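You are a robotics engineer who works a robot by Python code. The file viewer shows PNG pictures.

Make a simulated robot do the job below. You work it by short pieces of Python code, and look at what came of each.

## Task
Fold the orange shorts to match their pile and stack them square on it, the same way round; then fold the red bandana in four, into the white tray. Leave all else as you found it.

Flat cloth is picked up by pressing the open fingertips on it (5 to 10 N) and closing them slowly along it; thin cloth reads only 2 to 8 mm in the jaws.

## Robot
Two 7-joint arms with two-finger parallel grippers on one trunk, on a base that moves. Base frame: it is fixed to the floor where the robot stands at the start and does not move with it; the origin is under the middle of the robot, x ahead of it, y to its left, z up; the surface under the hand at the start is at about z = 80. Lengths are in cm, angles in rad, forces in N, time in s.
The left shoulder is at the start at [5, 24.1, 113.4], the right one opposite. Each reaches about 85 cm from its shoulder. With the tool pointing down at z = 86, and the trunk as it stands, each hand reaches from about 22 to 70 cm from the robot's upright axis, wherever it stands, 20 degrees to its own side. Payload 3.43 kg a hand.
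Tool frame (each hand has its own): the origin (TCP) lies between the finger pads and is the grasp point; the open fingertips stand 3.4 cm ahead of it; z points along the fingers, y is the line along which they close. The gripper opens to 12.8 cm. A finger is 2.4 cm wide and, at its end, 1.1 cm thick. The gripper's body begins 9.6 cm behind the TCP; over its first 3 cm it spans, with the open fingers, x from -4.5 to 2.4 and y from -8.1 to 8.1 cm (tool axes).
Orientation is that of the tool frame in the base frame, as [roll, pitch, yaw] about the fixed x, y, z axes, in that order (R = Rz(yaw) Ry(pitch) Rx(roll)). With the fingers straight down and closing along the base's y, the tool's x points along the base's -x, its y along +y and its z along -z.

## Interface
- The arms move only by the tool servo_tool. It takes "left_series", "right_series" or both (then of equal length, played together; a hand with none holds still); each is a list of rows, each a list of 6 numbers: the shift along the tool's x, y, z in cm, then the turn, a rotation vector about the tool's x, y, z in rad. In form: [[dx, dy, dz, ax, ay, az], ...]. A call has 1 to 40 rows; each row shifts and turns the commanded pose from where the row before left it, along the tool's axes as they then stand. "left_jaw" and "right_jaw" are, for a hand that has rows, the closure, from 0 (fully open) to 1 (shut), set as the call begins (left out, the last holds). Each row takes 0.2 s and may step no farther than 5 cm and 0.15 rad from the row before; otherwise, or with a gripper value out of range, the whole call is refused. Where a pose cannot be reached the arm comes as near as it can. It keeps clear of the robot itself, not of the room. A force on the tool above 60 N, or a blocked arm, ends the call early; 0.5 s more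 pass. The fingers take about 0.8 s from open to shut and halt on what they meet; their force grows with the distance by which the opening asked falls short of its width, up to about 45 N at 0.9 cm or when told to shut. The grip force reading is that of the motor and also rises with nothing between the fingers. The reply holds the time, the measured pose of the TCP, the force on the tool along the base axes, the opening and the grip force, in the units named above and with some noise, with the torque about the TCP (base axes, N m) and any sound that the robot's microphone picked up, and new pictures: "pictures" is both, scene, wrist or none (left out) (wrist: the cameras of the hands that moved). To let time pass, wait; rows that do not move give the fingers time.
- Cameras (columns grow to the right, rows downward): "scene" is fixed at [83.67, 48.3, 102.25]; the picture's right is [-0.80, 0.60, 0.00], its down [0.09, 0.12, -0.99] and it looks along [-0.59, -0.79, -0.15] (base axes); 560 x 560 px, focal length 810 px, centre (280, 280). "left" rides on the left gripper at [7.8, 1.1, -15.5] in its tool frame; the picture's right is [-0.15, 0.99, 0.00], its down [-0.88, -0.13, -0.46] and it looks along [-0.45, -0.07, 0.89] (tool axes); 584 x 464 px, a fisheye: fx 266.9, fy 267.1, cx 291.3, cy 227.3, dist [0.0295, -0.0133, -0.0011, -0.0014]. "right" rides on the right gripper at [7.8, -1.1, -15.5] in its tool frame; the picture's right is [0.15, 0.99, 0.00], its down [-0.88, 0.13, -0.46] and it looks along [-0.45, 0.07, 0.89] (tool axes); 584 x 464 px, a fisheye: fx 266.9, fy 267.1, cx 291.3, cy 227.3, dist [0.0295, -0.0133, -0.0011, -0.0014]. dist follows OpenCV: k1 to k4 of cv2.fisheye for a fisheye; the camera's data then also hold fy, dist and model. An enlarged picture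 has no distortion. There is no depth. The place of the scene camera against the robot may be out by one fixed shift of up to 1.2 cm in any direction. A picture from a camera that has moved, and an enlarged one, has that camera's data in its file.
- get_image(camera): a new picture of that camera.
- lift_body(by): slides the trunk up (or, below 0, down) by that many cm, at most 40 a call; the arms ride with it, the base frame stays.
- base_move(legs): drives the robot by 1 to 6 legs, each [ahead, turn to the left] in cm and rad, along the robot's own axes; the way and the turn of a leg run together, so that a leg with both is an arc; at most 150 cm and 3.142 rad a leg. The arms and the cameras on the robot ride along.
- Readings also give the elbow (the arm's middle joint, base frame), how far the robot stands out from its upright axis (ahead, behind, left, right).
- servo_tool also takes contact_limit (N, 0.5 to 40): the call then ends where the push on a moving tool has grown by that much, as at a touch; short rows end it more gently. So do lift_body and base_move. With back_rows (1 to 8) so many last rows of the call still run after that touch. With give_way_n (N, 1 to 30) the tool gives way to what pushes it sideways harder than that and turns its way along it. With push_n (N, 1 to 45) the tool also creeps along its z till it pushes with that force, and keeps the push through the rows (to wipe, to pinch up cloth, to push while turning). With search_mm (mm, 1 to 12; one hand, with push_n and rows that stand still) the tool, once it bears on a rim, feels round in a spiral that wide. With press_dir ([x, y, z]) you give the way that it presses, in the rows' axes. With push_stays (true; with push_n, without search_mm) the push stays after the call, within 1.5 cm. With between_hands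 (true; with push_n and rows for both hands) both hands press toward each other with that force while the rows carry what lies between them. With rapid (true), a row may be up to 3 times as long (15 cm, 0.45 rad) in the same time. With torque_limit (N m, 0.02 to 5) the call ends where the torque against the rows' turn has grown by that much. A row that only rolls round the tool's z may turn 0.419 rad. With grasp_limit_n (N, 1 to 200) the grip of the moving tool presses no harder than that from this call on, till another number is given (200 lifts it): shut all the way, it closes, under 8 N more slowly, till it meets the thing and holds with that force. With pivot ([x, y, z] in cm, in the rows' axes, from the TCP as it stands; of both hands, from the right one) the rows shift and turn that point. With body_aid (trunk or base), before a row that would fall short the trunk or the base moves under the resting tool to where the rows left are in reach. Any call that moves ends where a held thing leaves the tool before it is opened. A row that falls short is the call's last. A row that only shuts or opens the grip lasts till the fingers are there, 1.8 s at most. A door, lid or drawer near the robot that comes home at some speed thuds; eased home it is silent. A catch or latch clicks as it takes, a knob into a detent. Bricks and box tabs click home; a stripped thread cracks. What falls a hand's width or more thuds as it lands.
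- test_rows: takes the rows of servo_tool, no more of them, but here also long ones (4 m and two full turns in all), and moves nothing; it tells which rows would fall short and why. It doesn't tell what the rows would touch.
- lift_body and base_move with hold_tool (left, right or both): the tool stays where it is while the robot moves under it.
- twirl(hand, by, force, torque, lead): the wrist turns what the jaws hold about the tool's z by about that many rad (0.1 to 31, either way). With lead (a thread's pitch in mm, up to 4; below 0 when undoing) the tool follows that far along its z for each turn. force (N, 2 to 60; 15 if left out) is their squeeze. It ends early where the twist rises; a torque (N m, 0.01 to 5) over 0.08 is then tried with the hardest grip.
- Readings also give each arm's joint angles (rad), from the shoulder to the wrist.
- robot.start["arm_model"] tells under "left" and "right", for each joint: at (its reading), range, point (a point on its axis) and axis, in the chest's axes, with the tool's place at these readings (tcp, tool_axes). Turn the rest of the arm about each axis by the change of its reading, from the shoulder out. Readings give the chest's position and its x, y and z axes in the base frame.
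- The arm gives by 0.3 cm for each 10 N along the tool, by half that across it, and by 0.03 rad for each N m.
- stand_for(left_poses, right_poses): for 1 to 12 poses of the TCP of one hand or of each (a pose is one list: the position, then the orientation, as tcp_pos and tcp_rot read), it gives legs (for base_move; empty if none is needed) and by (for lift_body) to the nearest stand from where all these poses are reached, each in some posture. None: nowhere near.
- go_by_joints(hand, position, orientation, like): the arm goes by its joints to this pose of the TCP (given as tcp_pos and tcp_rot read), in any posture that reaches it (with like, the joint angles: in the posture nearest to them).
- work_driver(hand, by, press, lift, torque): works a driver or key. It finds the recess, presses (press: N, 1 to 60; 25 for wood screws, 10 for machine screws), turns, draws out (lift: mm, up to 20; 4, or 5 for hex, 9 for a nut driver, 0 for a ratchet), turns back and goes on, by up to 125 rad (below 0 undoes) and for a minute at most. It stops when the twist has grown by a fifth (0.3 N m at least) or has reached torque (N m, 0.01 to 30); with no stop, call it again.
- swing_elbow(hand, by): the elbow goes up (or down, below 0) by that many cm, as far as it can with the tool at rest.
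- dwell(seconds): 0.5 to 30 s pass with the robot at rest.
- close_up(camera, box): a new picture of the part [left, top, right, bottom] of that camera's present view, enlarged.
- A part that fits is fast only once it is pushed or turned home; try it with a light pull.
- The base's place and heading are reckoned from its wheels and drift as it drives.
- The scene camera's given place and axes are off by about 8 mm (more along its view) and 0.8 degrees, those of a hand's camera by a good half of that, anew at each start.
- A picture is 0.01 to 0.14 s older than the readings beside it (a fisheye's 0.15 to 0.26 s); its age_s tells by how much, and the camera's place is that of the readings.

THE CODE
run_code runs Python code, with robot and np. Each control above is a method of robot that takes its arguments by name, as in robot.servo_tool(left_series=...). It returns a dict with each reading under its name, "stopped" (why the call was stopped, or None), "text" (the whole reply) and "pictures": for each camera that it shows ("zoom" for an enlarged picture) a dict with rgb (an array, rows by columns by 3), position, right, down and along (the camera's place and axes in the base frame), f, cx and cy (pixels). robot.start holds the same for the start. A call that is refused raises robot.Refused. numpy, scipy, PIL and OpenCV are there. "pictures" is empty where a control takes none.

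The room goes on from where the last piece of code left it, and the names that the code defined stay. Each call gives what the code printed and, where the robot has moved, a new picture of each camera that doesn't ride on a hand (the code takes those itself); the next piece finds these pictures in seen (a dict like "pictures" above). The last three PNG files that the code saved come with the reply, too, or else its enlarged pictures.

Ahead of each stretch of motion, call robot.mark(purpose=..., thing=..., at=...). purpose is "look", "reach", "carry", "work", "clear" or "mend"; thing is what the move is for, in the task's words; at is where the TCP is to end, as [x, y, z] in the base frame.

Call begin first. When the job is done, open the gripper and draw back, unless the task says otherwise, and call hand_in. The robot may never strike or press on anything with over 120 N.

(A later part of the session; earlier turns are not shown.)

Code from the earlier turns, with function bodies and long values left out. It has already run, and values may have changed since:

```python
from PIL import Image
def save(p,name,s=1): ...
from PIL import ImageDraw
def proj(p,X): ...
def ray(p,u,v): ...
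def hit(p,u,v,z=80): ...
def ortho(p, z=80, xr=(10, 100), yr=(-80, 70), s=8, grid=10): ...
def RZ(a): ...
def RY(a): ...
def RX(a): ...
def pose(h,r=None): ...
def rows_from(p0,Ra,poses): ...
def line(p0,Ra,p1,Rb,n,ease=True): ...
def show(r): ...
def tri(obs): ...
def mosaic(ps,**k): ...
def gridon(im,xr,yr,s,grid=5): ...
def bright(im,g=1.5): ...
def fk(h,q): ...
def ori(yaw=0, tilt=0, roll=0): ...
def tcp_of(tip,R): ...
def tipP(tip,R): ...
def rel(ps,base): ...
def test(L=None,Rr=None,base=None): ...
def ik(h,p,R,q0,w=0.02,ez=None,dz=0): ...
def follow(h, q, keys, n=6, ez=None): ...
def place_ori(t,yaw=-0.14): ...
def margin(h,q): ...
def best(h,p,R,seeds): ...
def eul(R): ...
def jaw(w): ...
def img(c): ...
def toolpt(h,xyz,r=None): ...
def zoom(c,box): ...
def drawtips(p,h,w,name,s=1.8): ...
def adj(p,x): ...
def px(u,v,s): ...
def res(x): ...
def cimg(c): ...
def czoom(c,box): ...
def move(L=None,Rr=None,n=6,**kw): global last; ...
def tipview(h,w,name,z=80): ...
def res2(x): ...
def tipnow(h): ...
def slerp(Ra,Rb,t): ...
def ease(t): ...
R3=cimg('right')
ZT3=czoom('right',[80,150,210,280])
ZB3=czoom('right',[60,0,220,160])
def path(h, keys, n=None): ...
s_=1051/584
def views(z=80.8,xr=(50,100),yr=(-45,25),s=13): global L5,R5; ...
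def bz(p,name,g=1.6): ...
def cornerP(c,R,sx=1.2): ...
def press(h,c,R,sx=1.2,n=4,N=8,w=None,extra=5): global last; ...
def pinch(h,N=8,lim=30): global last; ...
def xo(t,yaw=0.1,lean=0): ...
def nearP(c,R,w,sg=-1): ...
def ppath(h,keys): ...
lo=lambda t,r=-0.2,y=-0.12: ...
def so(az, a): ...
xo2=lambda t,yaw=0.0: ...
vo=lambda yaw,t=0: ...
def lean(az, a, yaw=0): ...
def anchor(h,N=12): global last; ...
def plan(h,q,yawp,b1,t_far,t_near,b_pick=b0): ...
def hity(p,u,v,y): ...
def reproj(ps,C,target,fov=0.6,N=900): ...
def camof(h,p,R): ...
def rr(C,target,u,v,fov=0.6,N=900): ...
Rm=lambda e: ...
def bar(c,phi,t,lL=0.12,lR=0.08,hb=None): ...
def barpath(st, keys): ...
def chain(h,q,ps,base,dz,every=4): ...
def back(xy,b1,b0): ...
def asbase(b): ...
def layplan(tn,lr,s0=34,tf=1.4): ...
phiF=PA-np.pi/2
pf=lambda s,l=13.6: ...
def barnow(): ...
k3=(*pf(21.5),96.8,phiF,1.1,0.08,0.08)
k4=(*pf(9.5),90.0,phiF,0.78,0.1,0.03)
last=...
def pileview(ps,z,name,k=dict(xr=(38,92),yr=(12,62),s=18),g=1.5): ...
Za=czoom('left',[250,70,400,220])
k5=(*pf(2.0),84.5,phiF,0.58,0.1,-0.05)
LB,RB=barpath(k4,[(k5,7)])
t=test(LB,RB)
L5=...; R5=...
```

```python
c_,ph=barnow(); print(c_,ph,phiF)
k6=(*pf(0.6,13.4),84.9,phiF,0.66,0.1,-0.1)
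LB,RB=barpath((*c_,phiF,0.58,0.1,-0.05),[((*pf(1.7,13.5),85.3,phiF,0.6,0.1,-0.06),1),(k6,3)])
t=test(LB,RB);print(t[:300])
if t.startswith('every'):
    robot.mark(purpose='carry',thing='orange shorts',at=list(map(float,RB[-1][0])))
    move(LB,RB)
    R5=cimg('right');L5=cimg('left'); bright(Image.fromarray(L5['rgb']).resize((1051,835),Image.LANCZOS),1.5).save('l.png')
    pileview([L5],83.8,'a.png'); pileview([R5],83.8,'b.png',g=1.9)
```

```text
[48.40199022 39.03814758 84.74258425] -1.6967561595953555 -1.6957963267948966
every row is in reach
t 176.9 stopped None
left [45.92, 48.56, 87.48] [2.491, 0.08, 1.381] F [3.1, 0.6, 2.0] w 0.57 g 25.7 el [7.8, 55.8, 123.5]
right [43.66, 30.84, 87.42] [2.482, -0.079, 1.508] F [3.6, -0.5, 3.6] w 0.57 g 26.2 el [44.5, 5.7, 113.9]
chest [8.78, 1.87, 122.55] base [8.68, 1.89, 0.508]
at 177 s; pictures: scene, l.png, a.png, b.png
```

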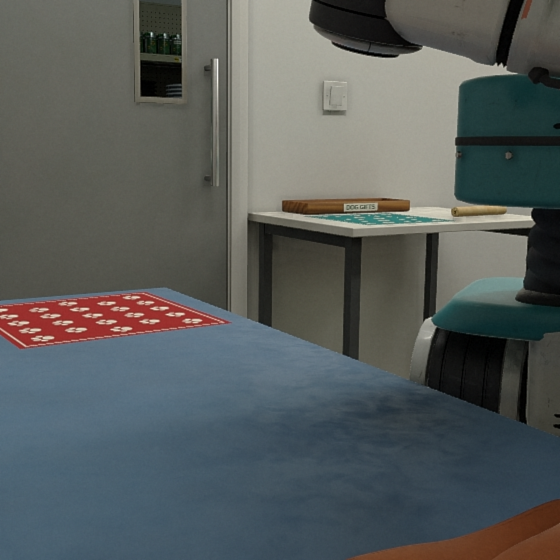

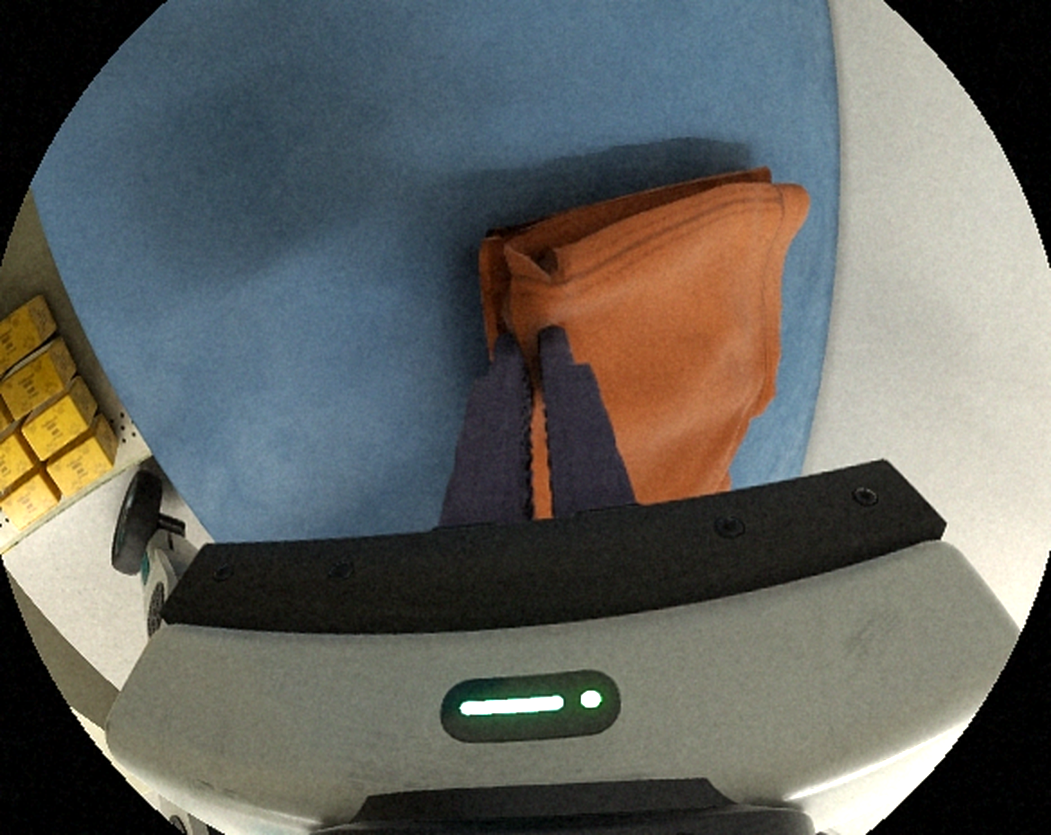

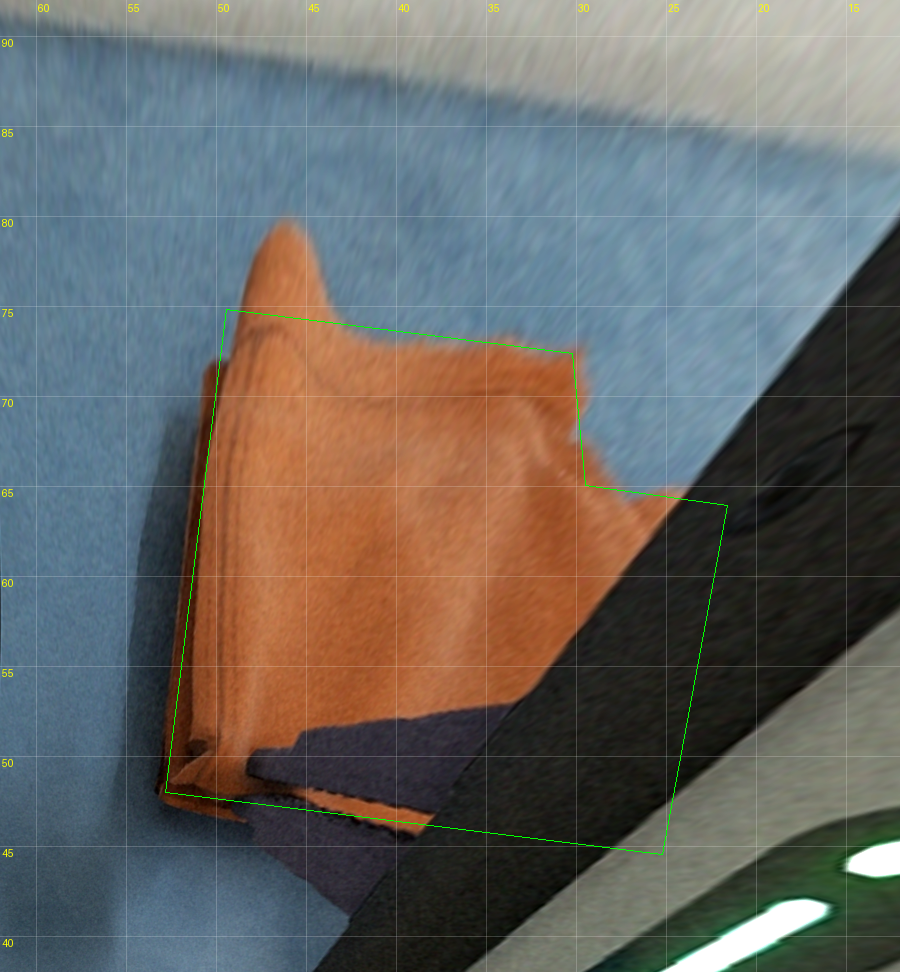

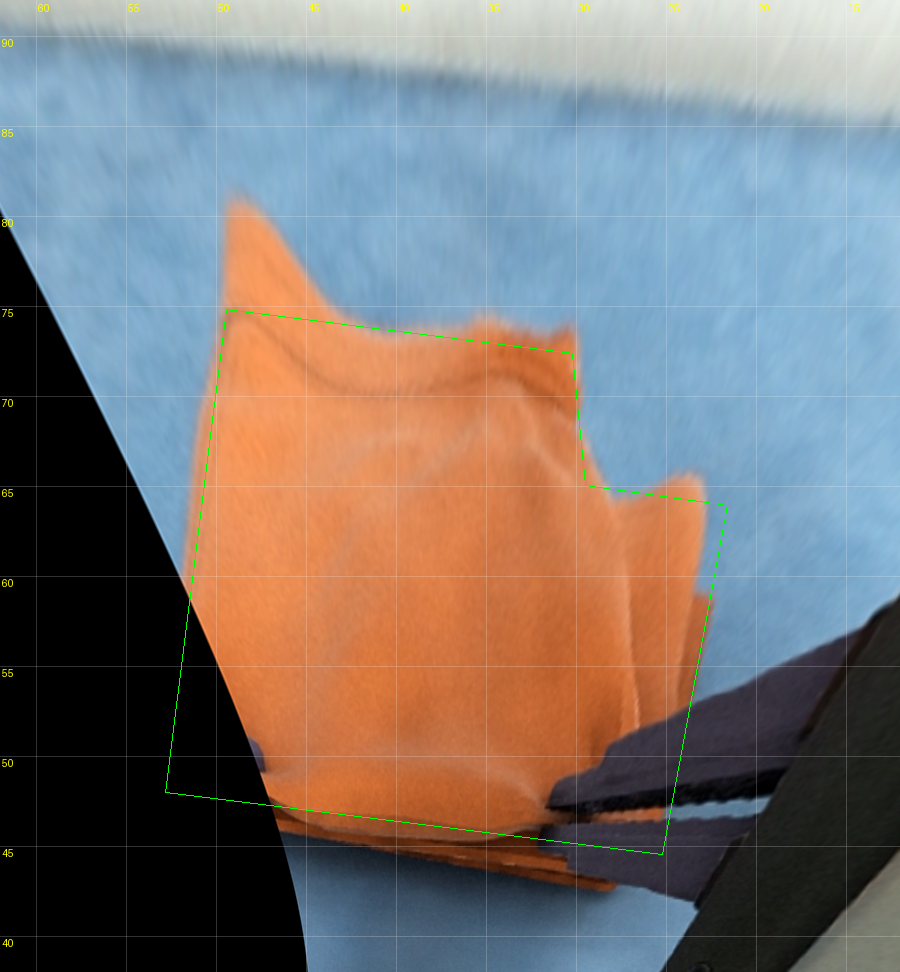

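```python
LB,RB=barpath(k6,[((*pf(0.7,13.4),85.4,phiF,0.66,0.1,-0.1),4),((*pf(-1.3,13.4),88.6,phiF,0.62,0.1,-0.1),3),((*pf(3,13.4),97,phiF,0.45,0.05,-0.15),5)])
t=test(LB,RB);print(t[:300])
if t.startswith('every'):
    robot.mark(purpose='clear',thing='orange shorts',at=list(map(float,RB[-1][0])))
    move(LB,RB,left_jaw=jaw(2.6),right_jaw=jaw(2.6))
    R5=cimg('right');L5=cimg('left'); 
    Za=czoom('left',[200,80,440,320]); Zb=czoom('right',[200,20,460,280]); bz(Za,'c.png',1.6)
    pileview([L5,Za],83.8,'a.png'); pileview([R5,Zb],83.8,'b.png',g=1.7)
```

```text
every row is in reach
t 179.8 stopped None
left [48.92, 47.99, 99.96] [2.69, 0.045, 1.428] F [-0.3, 0.1, 0.5] w 2.56 g 0.1 el [10.1, 54.6, 128.7]
right [46.81, 30.34, 100.03] [2.69, -0.134, 1.508] F [0.9, 0.5, 0.6] w 2.56 g 0.1 el [49.9, 1.3, 119.5]
chest [8.79, 1.89, 122.57] base [8.68, 1.89, 0.508]
at 180 s; pictures: scene, c.png, a.png, b.png
```

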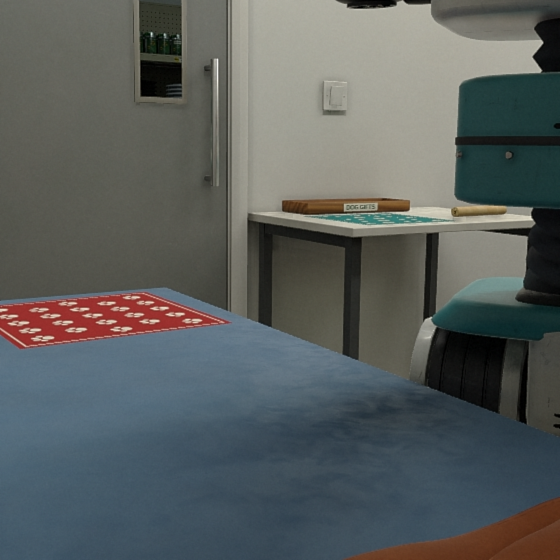

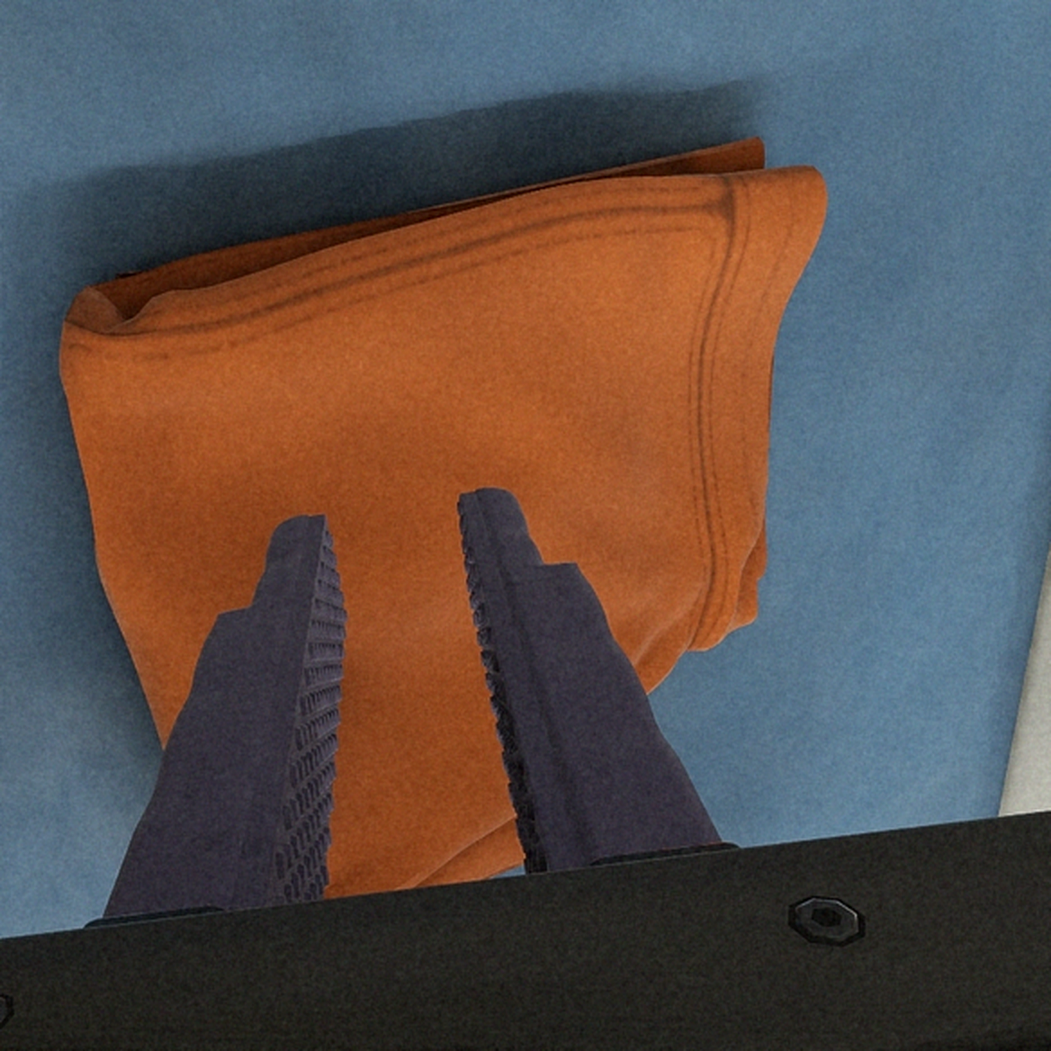

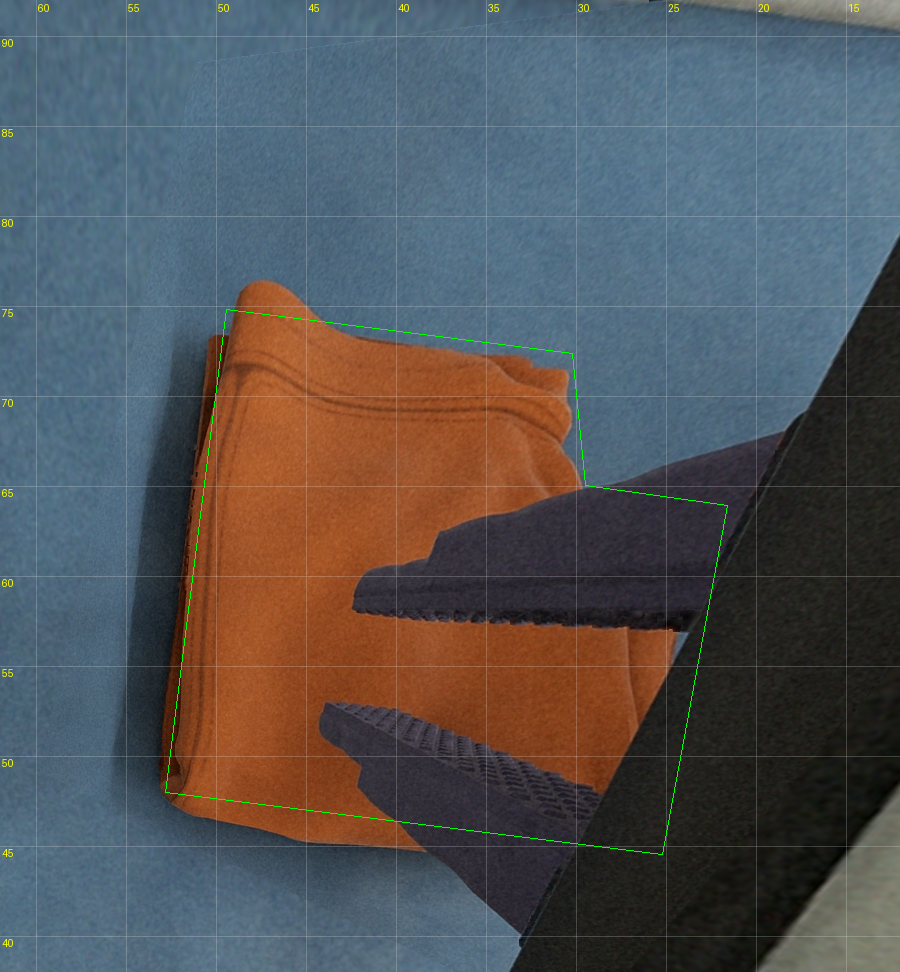

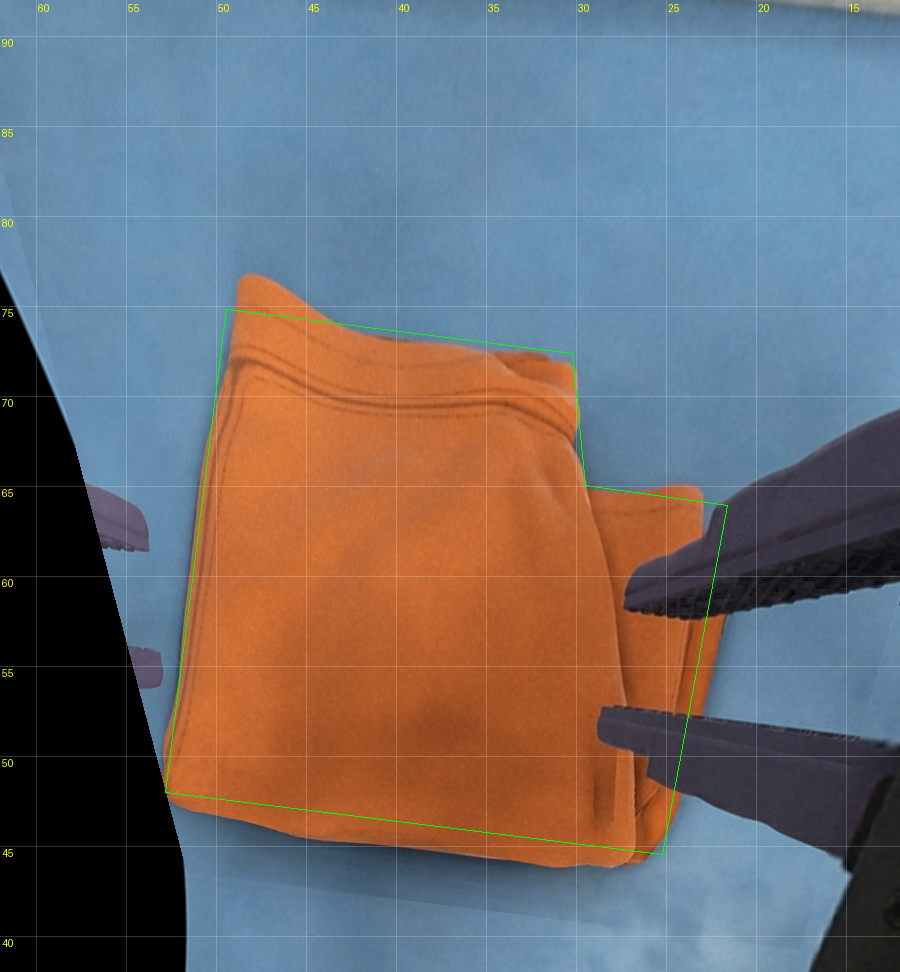

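```python
Zc=czoom('left',[330,90,430,190]); bz(Zc,'a.png',1.6)
Zd=czoom('right',[310,30,460,180]); bz(Zd,'b.png',1.6)
Ze=czoom('scene',[330,440,560,560]); bz(Ze,'c.png',1.3)
```

```text
at 180 s; pictures: a.png, b.png, c.png
```

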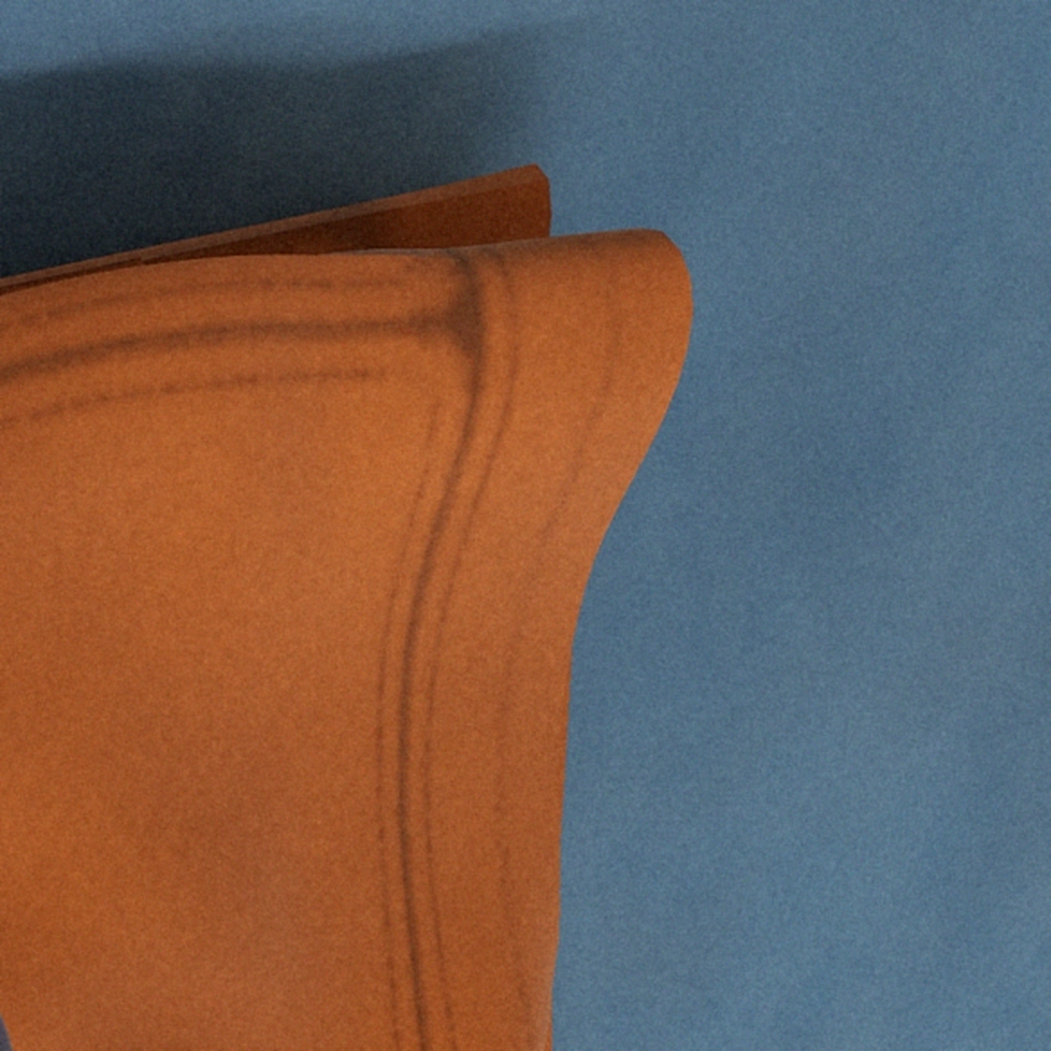

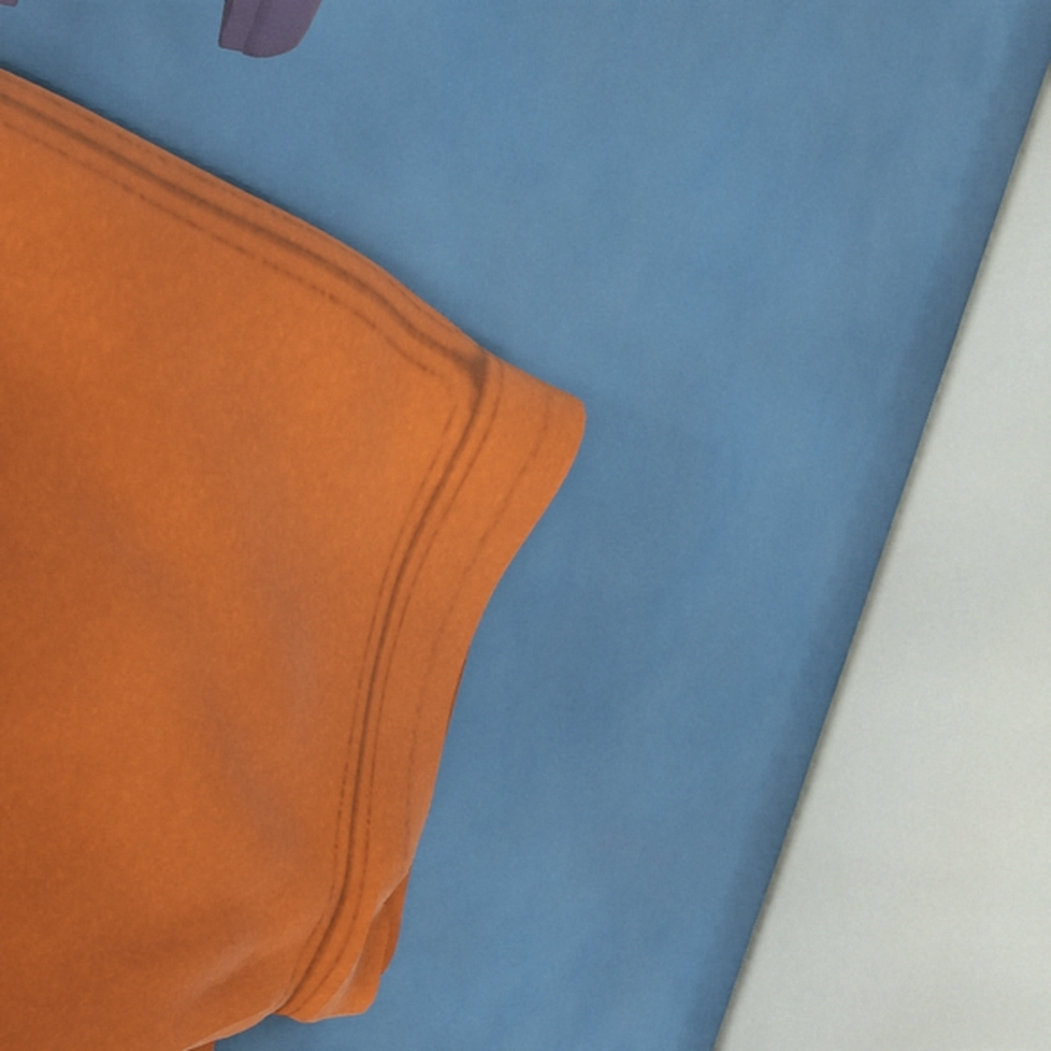

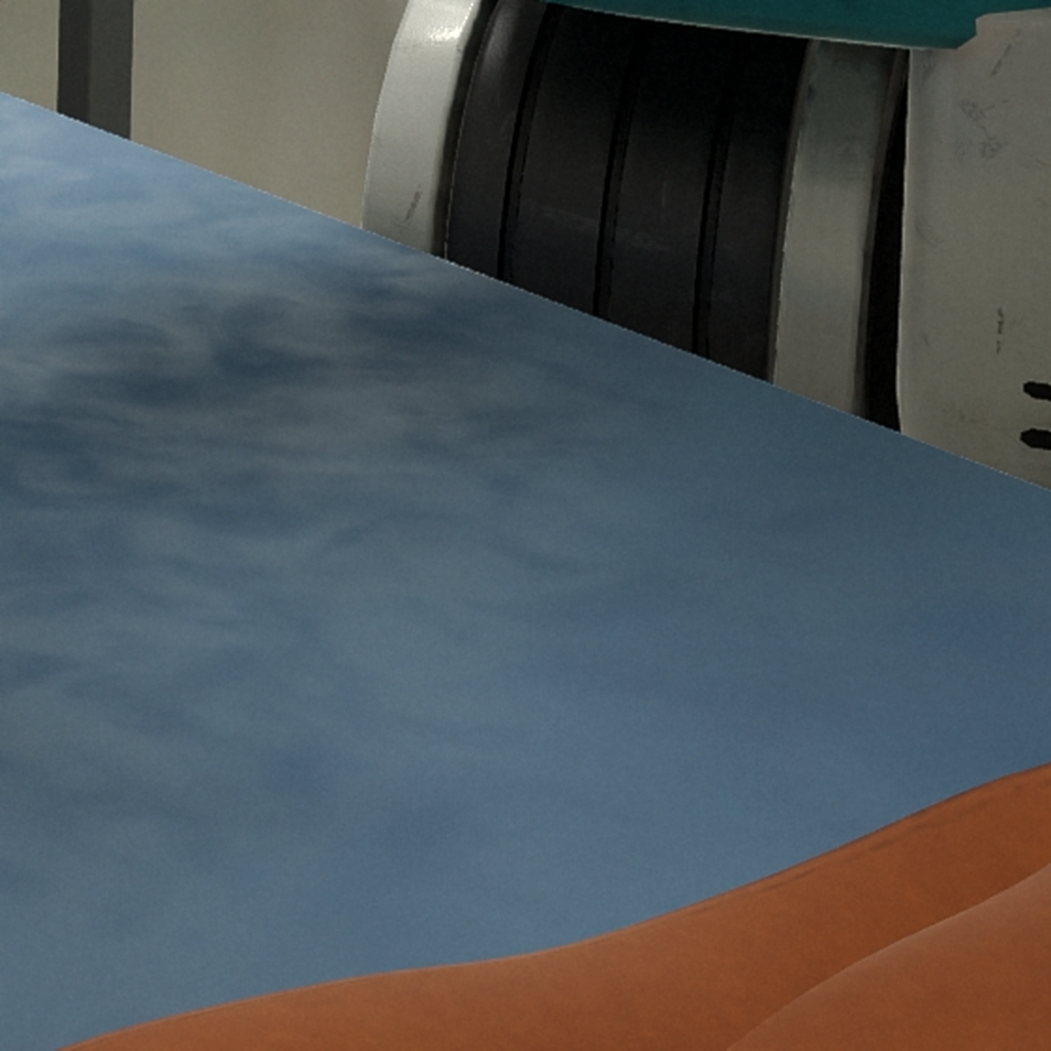

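```python
print('seam junction',tri([(Zc,*px(468,325,s_)),(Zd,*px(478,375,s_))]))
print('loop top',tri([(Zc,*px(690,290,s_)),(Zd,*px(586,420,s_))]))
# height along the waistband seam: left-view points against the right-view curve
cur=np.array([(478,375),(462,440),(425,510),(390,600),(368,700),(356,800),(345,900)],float)
dense=np.concatenate([np.linspace(cur[i],cur[i+1],40) for i in range(len(cur)-1)])
for uv in [(470,420),(440,520),(412,640),(402,780),(412,950)]:
    res=[tri([(Zc,*px(*uv,s_)),(Zd,*px(*d_,s_))]) for d_ in dense]; print(uv,min(res,key=lambda r_:r_[1][0]))
for tn in (0.3,0.5):
    Rp=lean(0.2,tn+0.25,-np.pi/2-0.1)
    P=path('left',[((66,47.5,91),Rp,7),((71.5,47.6,87),Rp,3),((71.8,47.6,83.6),Rp,3)]); print(tn,test(P)[:200])
```

```text
seam junction (array([71.2, 48.5, 84.3]), [0.06, 0.06])
loop top (array([75.3, 47.9, 84.9]), [0.07, 0.07])
(470, 420) (array([69.6, 47.6, 85.8]), [0.0, 0.0])
(440, 520) (array([71.1, 45.4, 83.3]), [0.0, 0.0])
(412, 640) (array([71.4, 43.1, 82. ]), [0.03, 0.03])
(402, 780) (array([67.8, 42.4, 85.7]), [0.02, 0.02])
(412, 950) (array([62.1, 43.3, 92.3]), [0.0, 0.0])
0.3 left hand would fall short: row 10, 11, 12, 13 (row 10: the arm would meet the other arm; short by 0.6 cm and 0.0 rad; the last pose is in reach with the trunk moved by -10.0 cm; with body_aid the rob
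0.5 every row is in reach
at 180 s; pictures: scene
```

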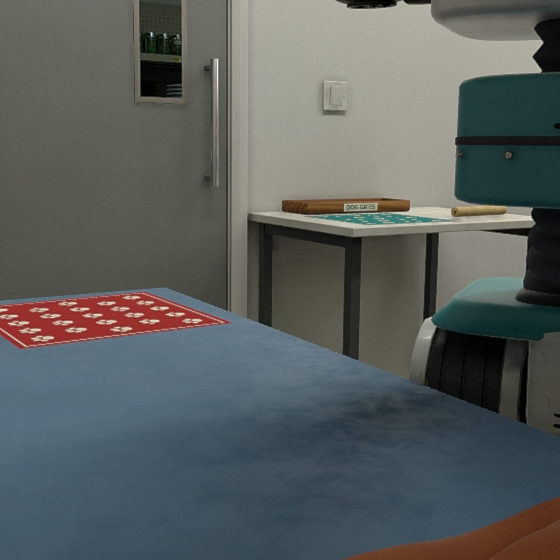

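```python
def integ(b,legs):
    x,y,h=b; out=[]
    for d_,a_ in legs:
        n_=40
        for i in range(n_):
            x+=d_/n_*np.cos(h+a_/n_/2); y+=d_/n_*np.sin(h+a_/n_/2); h+=a_/n_
            out.append(max(x+26*np.cos(h+w_)+8*abs(np.sin(h+w_))-0.096*(y+26*np.sin(h+w_)+5) for w_ in (1.047,-1.047,np.pi)))
        print('  ',round(x,1),round(y,1),round(h,2),'front',round(max(out[-n_:]),1))
    return (x,y,h)
legs=[[-12,-1.1],[10,-1.07],[32,0],[5,1.41]]
b2=integ(tuple(last['robot x, y, heading']),legs)
bz(ZT3,'a.png',1.2)
k=dict(xr=(15,95),yr=(-80,-20),s=14)
gridon(bright(mosaic([R3,ZB3,ZT3],z=80,**k),1.1),**k).save('b.png')
```

```text
-2.7 2.4 -0.59 front 35.3
   1.4 -6.2 -1.66 front 29.3
   -1.5 -38.1 -1.66 front 28.9
   1.1 -41.9 -0.25 front 29.8
at 180 s; pictures: a.png, b.png
```

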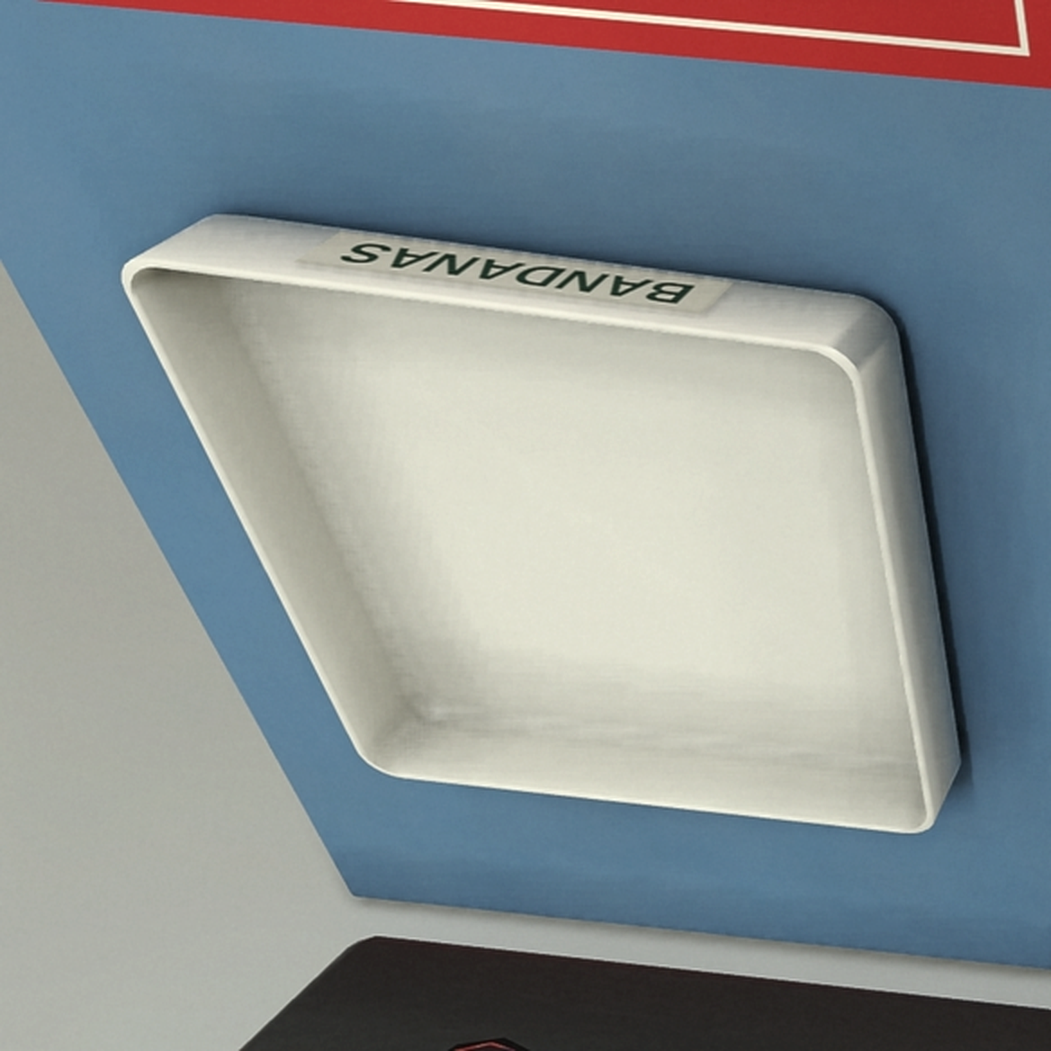

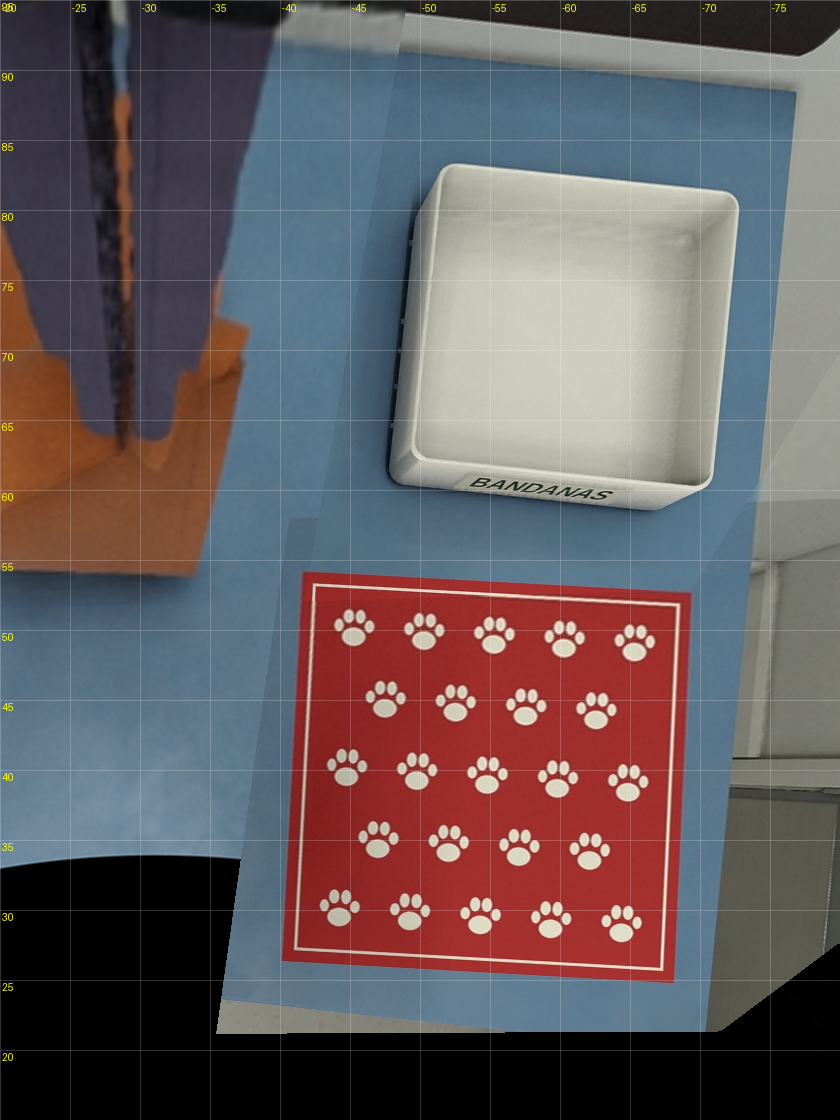

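```python
robot.mark(purpose='reach',thing='red bandana',at=[39.8,-43.3,83.5])
last=robot.base_move(legs=[[-12,-1.1],[10,-1.07],[31.5,0],[6,1.41]]); show(last)
R5=cimg('right');L5=cimg('left'); bright(Image.fromarray(L5['rgb']).resize((1051,835),Image.LANCZOS),1.5).save('l.png'); save(R5,'r.png',1.8)
k=dict(xr=(15,95),yr=(-85,-15),s=12)
gridon(bright(mosaic([R5,L5],z=80,**k),1.2),**k).save('b.png')
print(last['left_joint angles'],last['right_joint angles'])
```

```text
t 190.9 stopped None
left [63.15, -33.94, 99.96] [2.691, 0.045, 0.691] F [-0.1, 0.7, 0.7] w 2.56 g 0.0 el [38.9, -2.9, 128.6]
right [49.79, -45.56, 100.06] [2.688, -0.134, 0.782] F [0.7, -0.5, 2.3] w 2.56 g 0.1 el [32.7, -69.2, 119.5]
chest [2.54, -41.22, 122.57] base [2.6, -41.41, -0.228]
[1.883, 0.819, -2.059, 1.62, 1.789, -0.857, -1.496] [1.468, -0.054, -1.515, 1.555, -2.129, 1.768, 0.564]
at 191 s; pictures: scene, l.png, r.png, b.png
```

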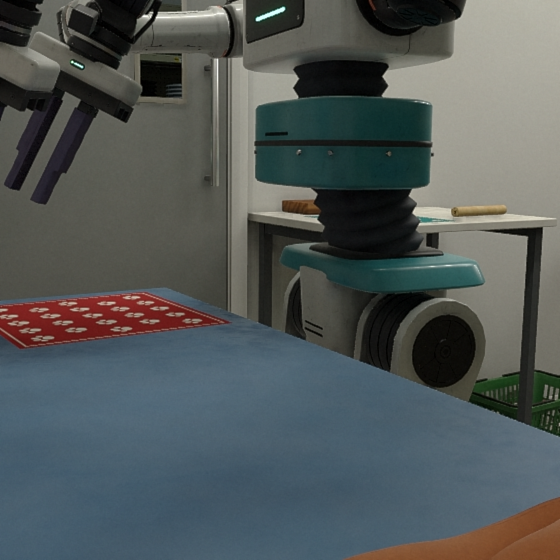

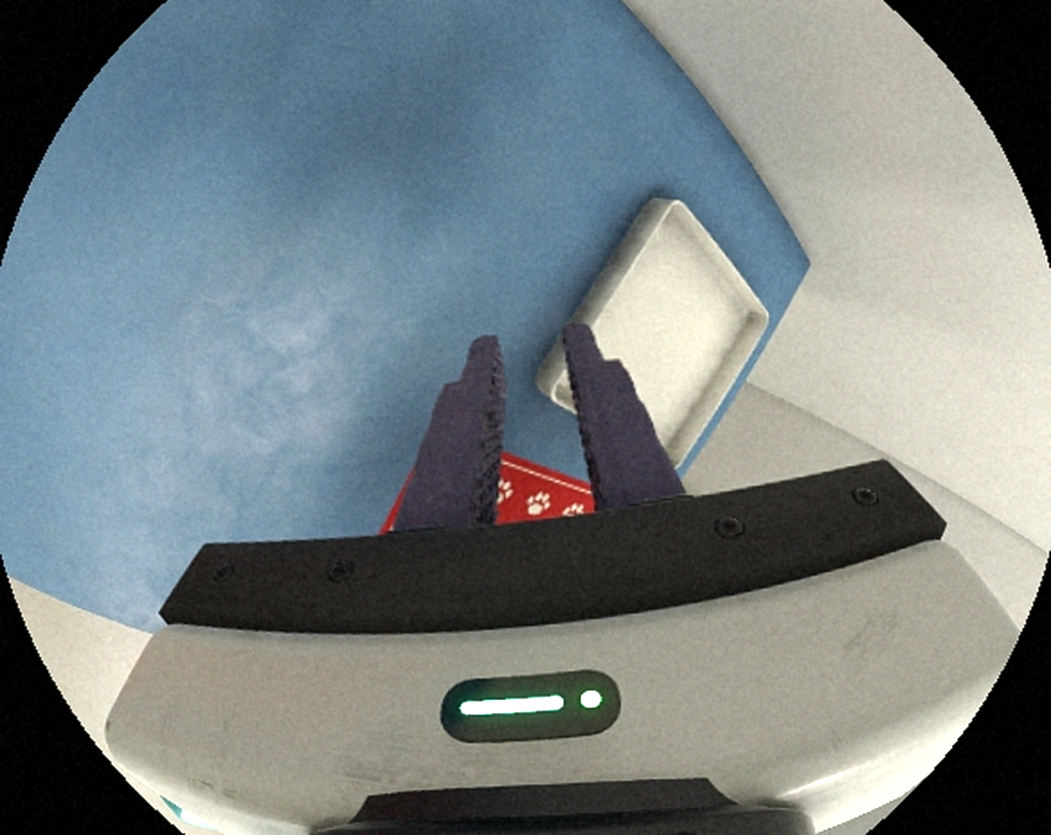

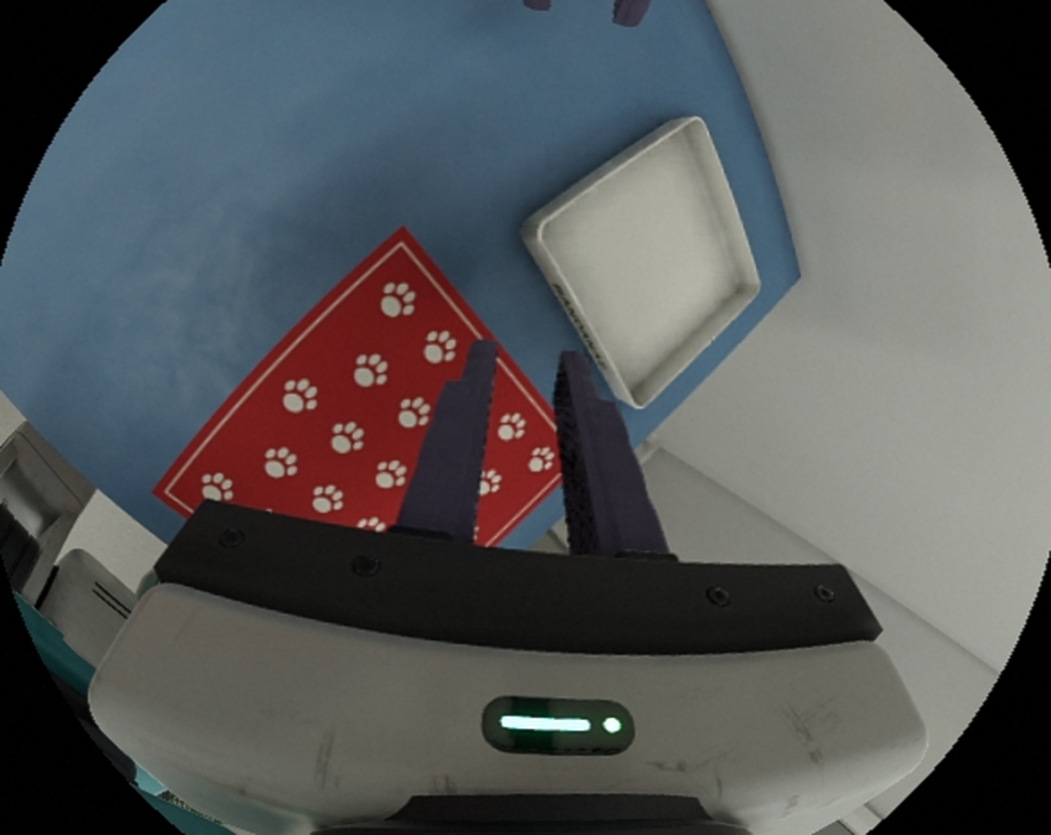

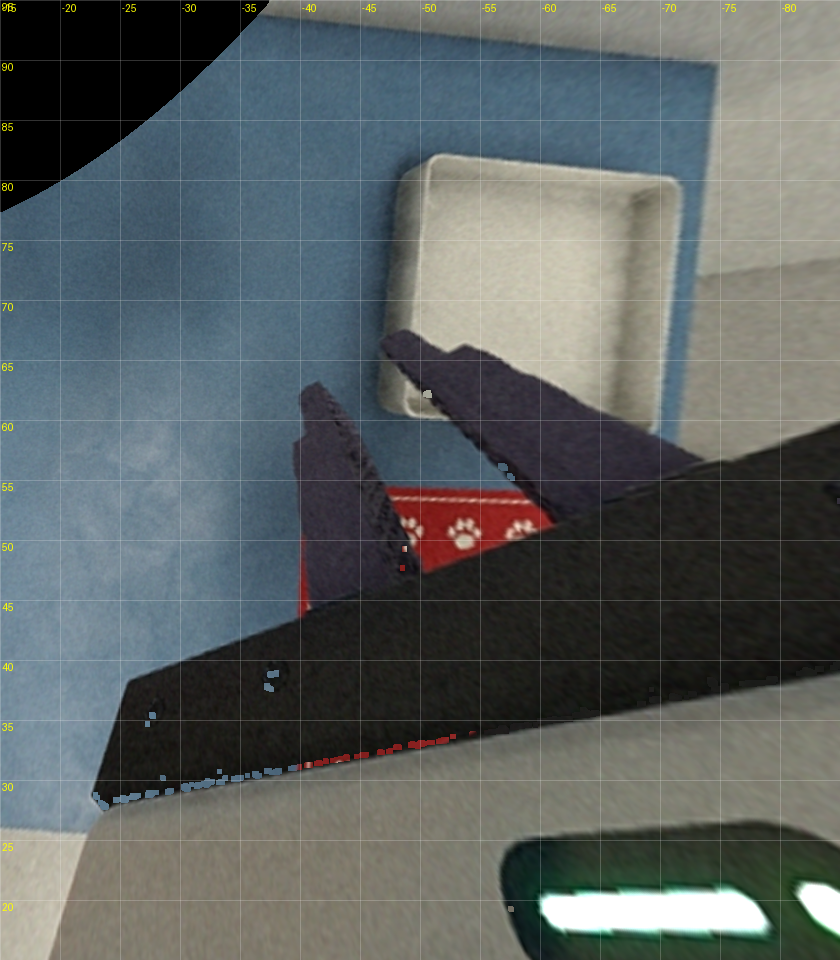

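```python
ZTL=czoom('left',[285,100,445,280]); ZTR=czoom('right',[275,55,445,240]); bz(ZTL,'a.png',1.0); bz(ZTR,'b.png',1.2)
ZBR=czoom('right',[70,100,340,320])
k=dict(xr=(20,60),yr=(-74,-34),s=25)
gridon(bright(mosaic([R5,ZBR],z=80.05,**k),1.2),**k).save('c.png')
```

```text
at 191 s; pictures: a.png, b.png, c.png
```

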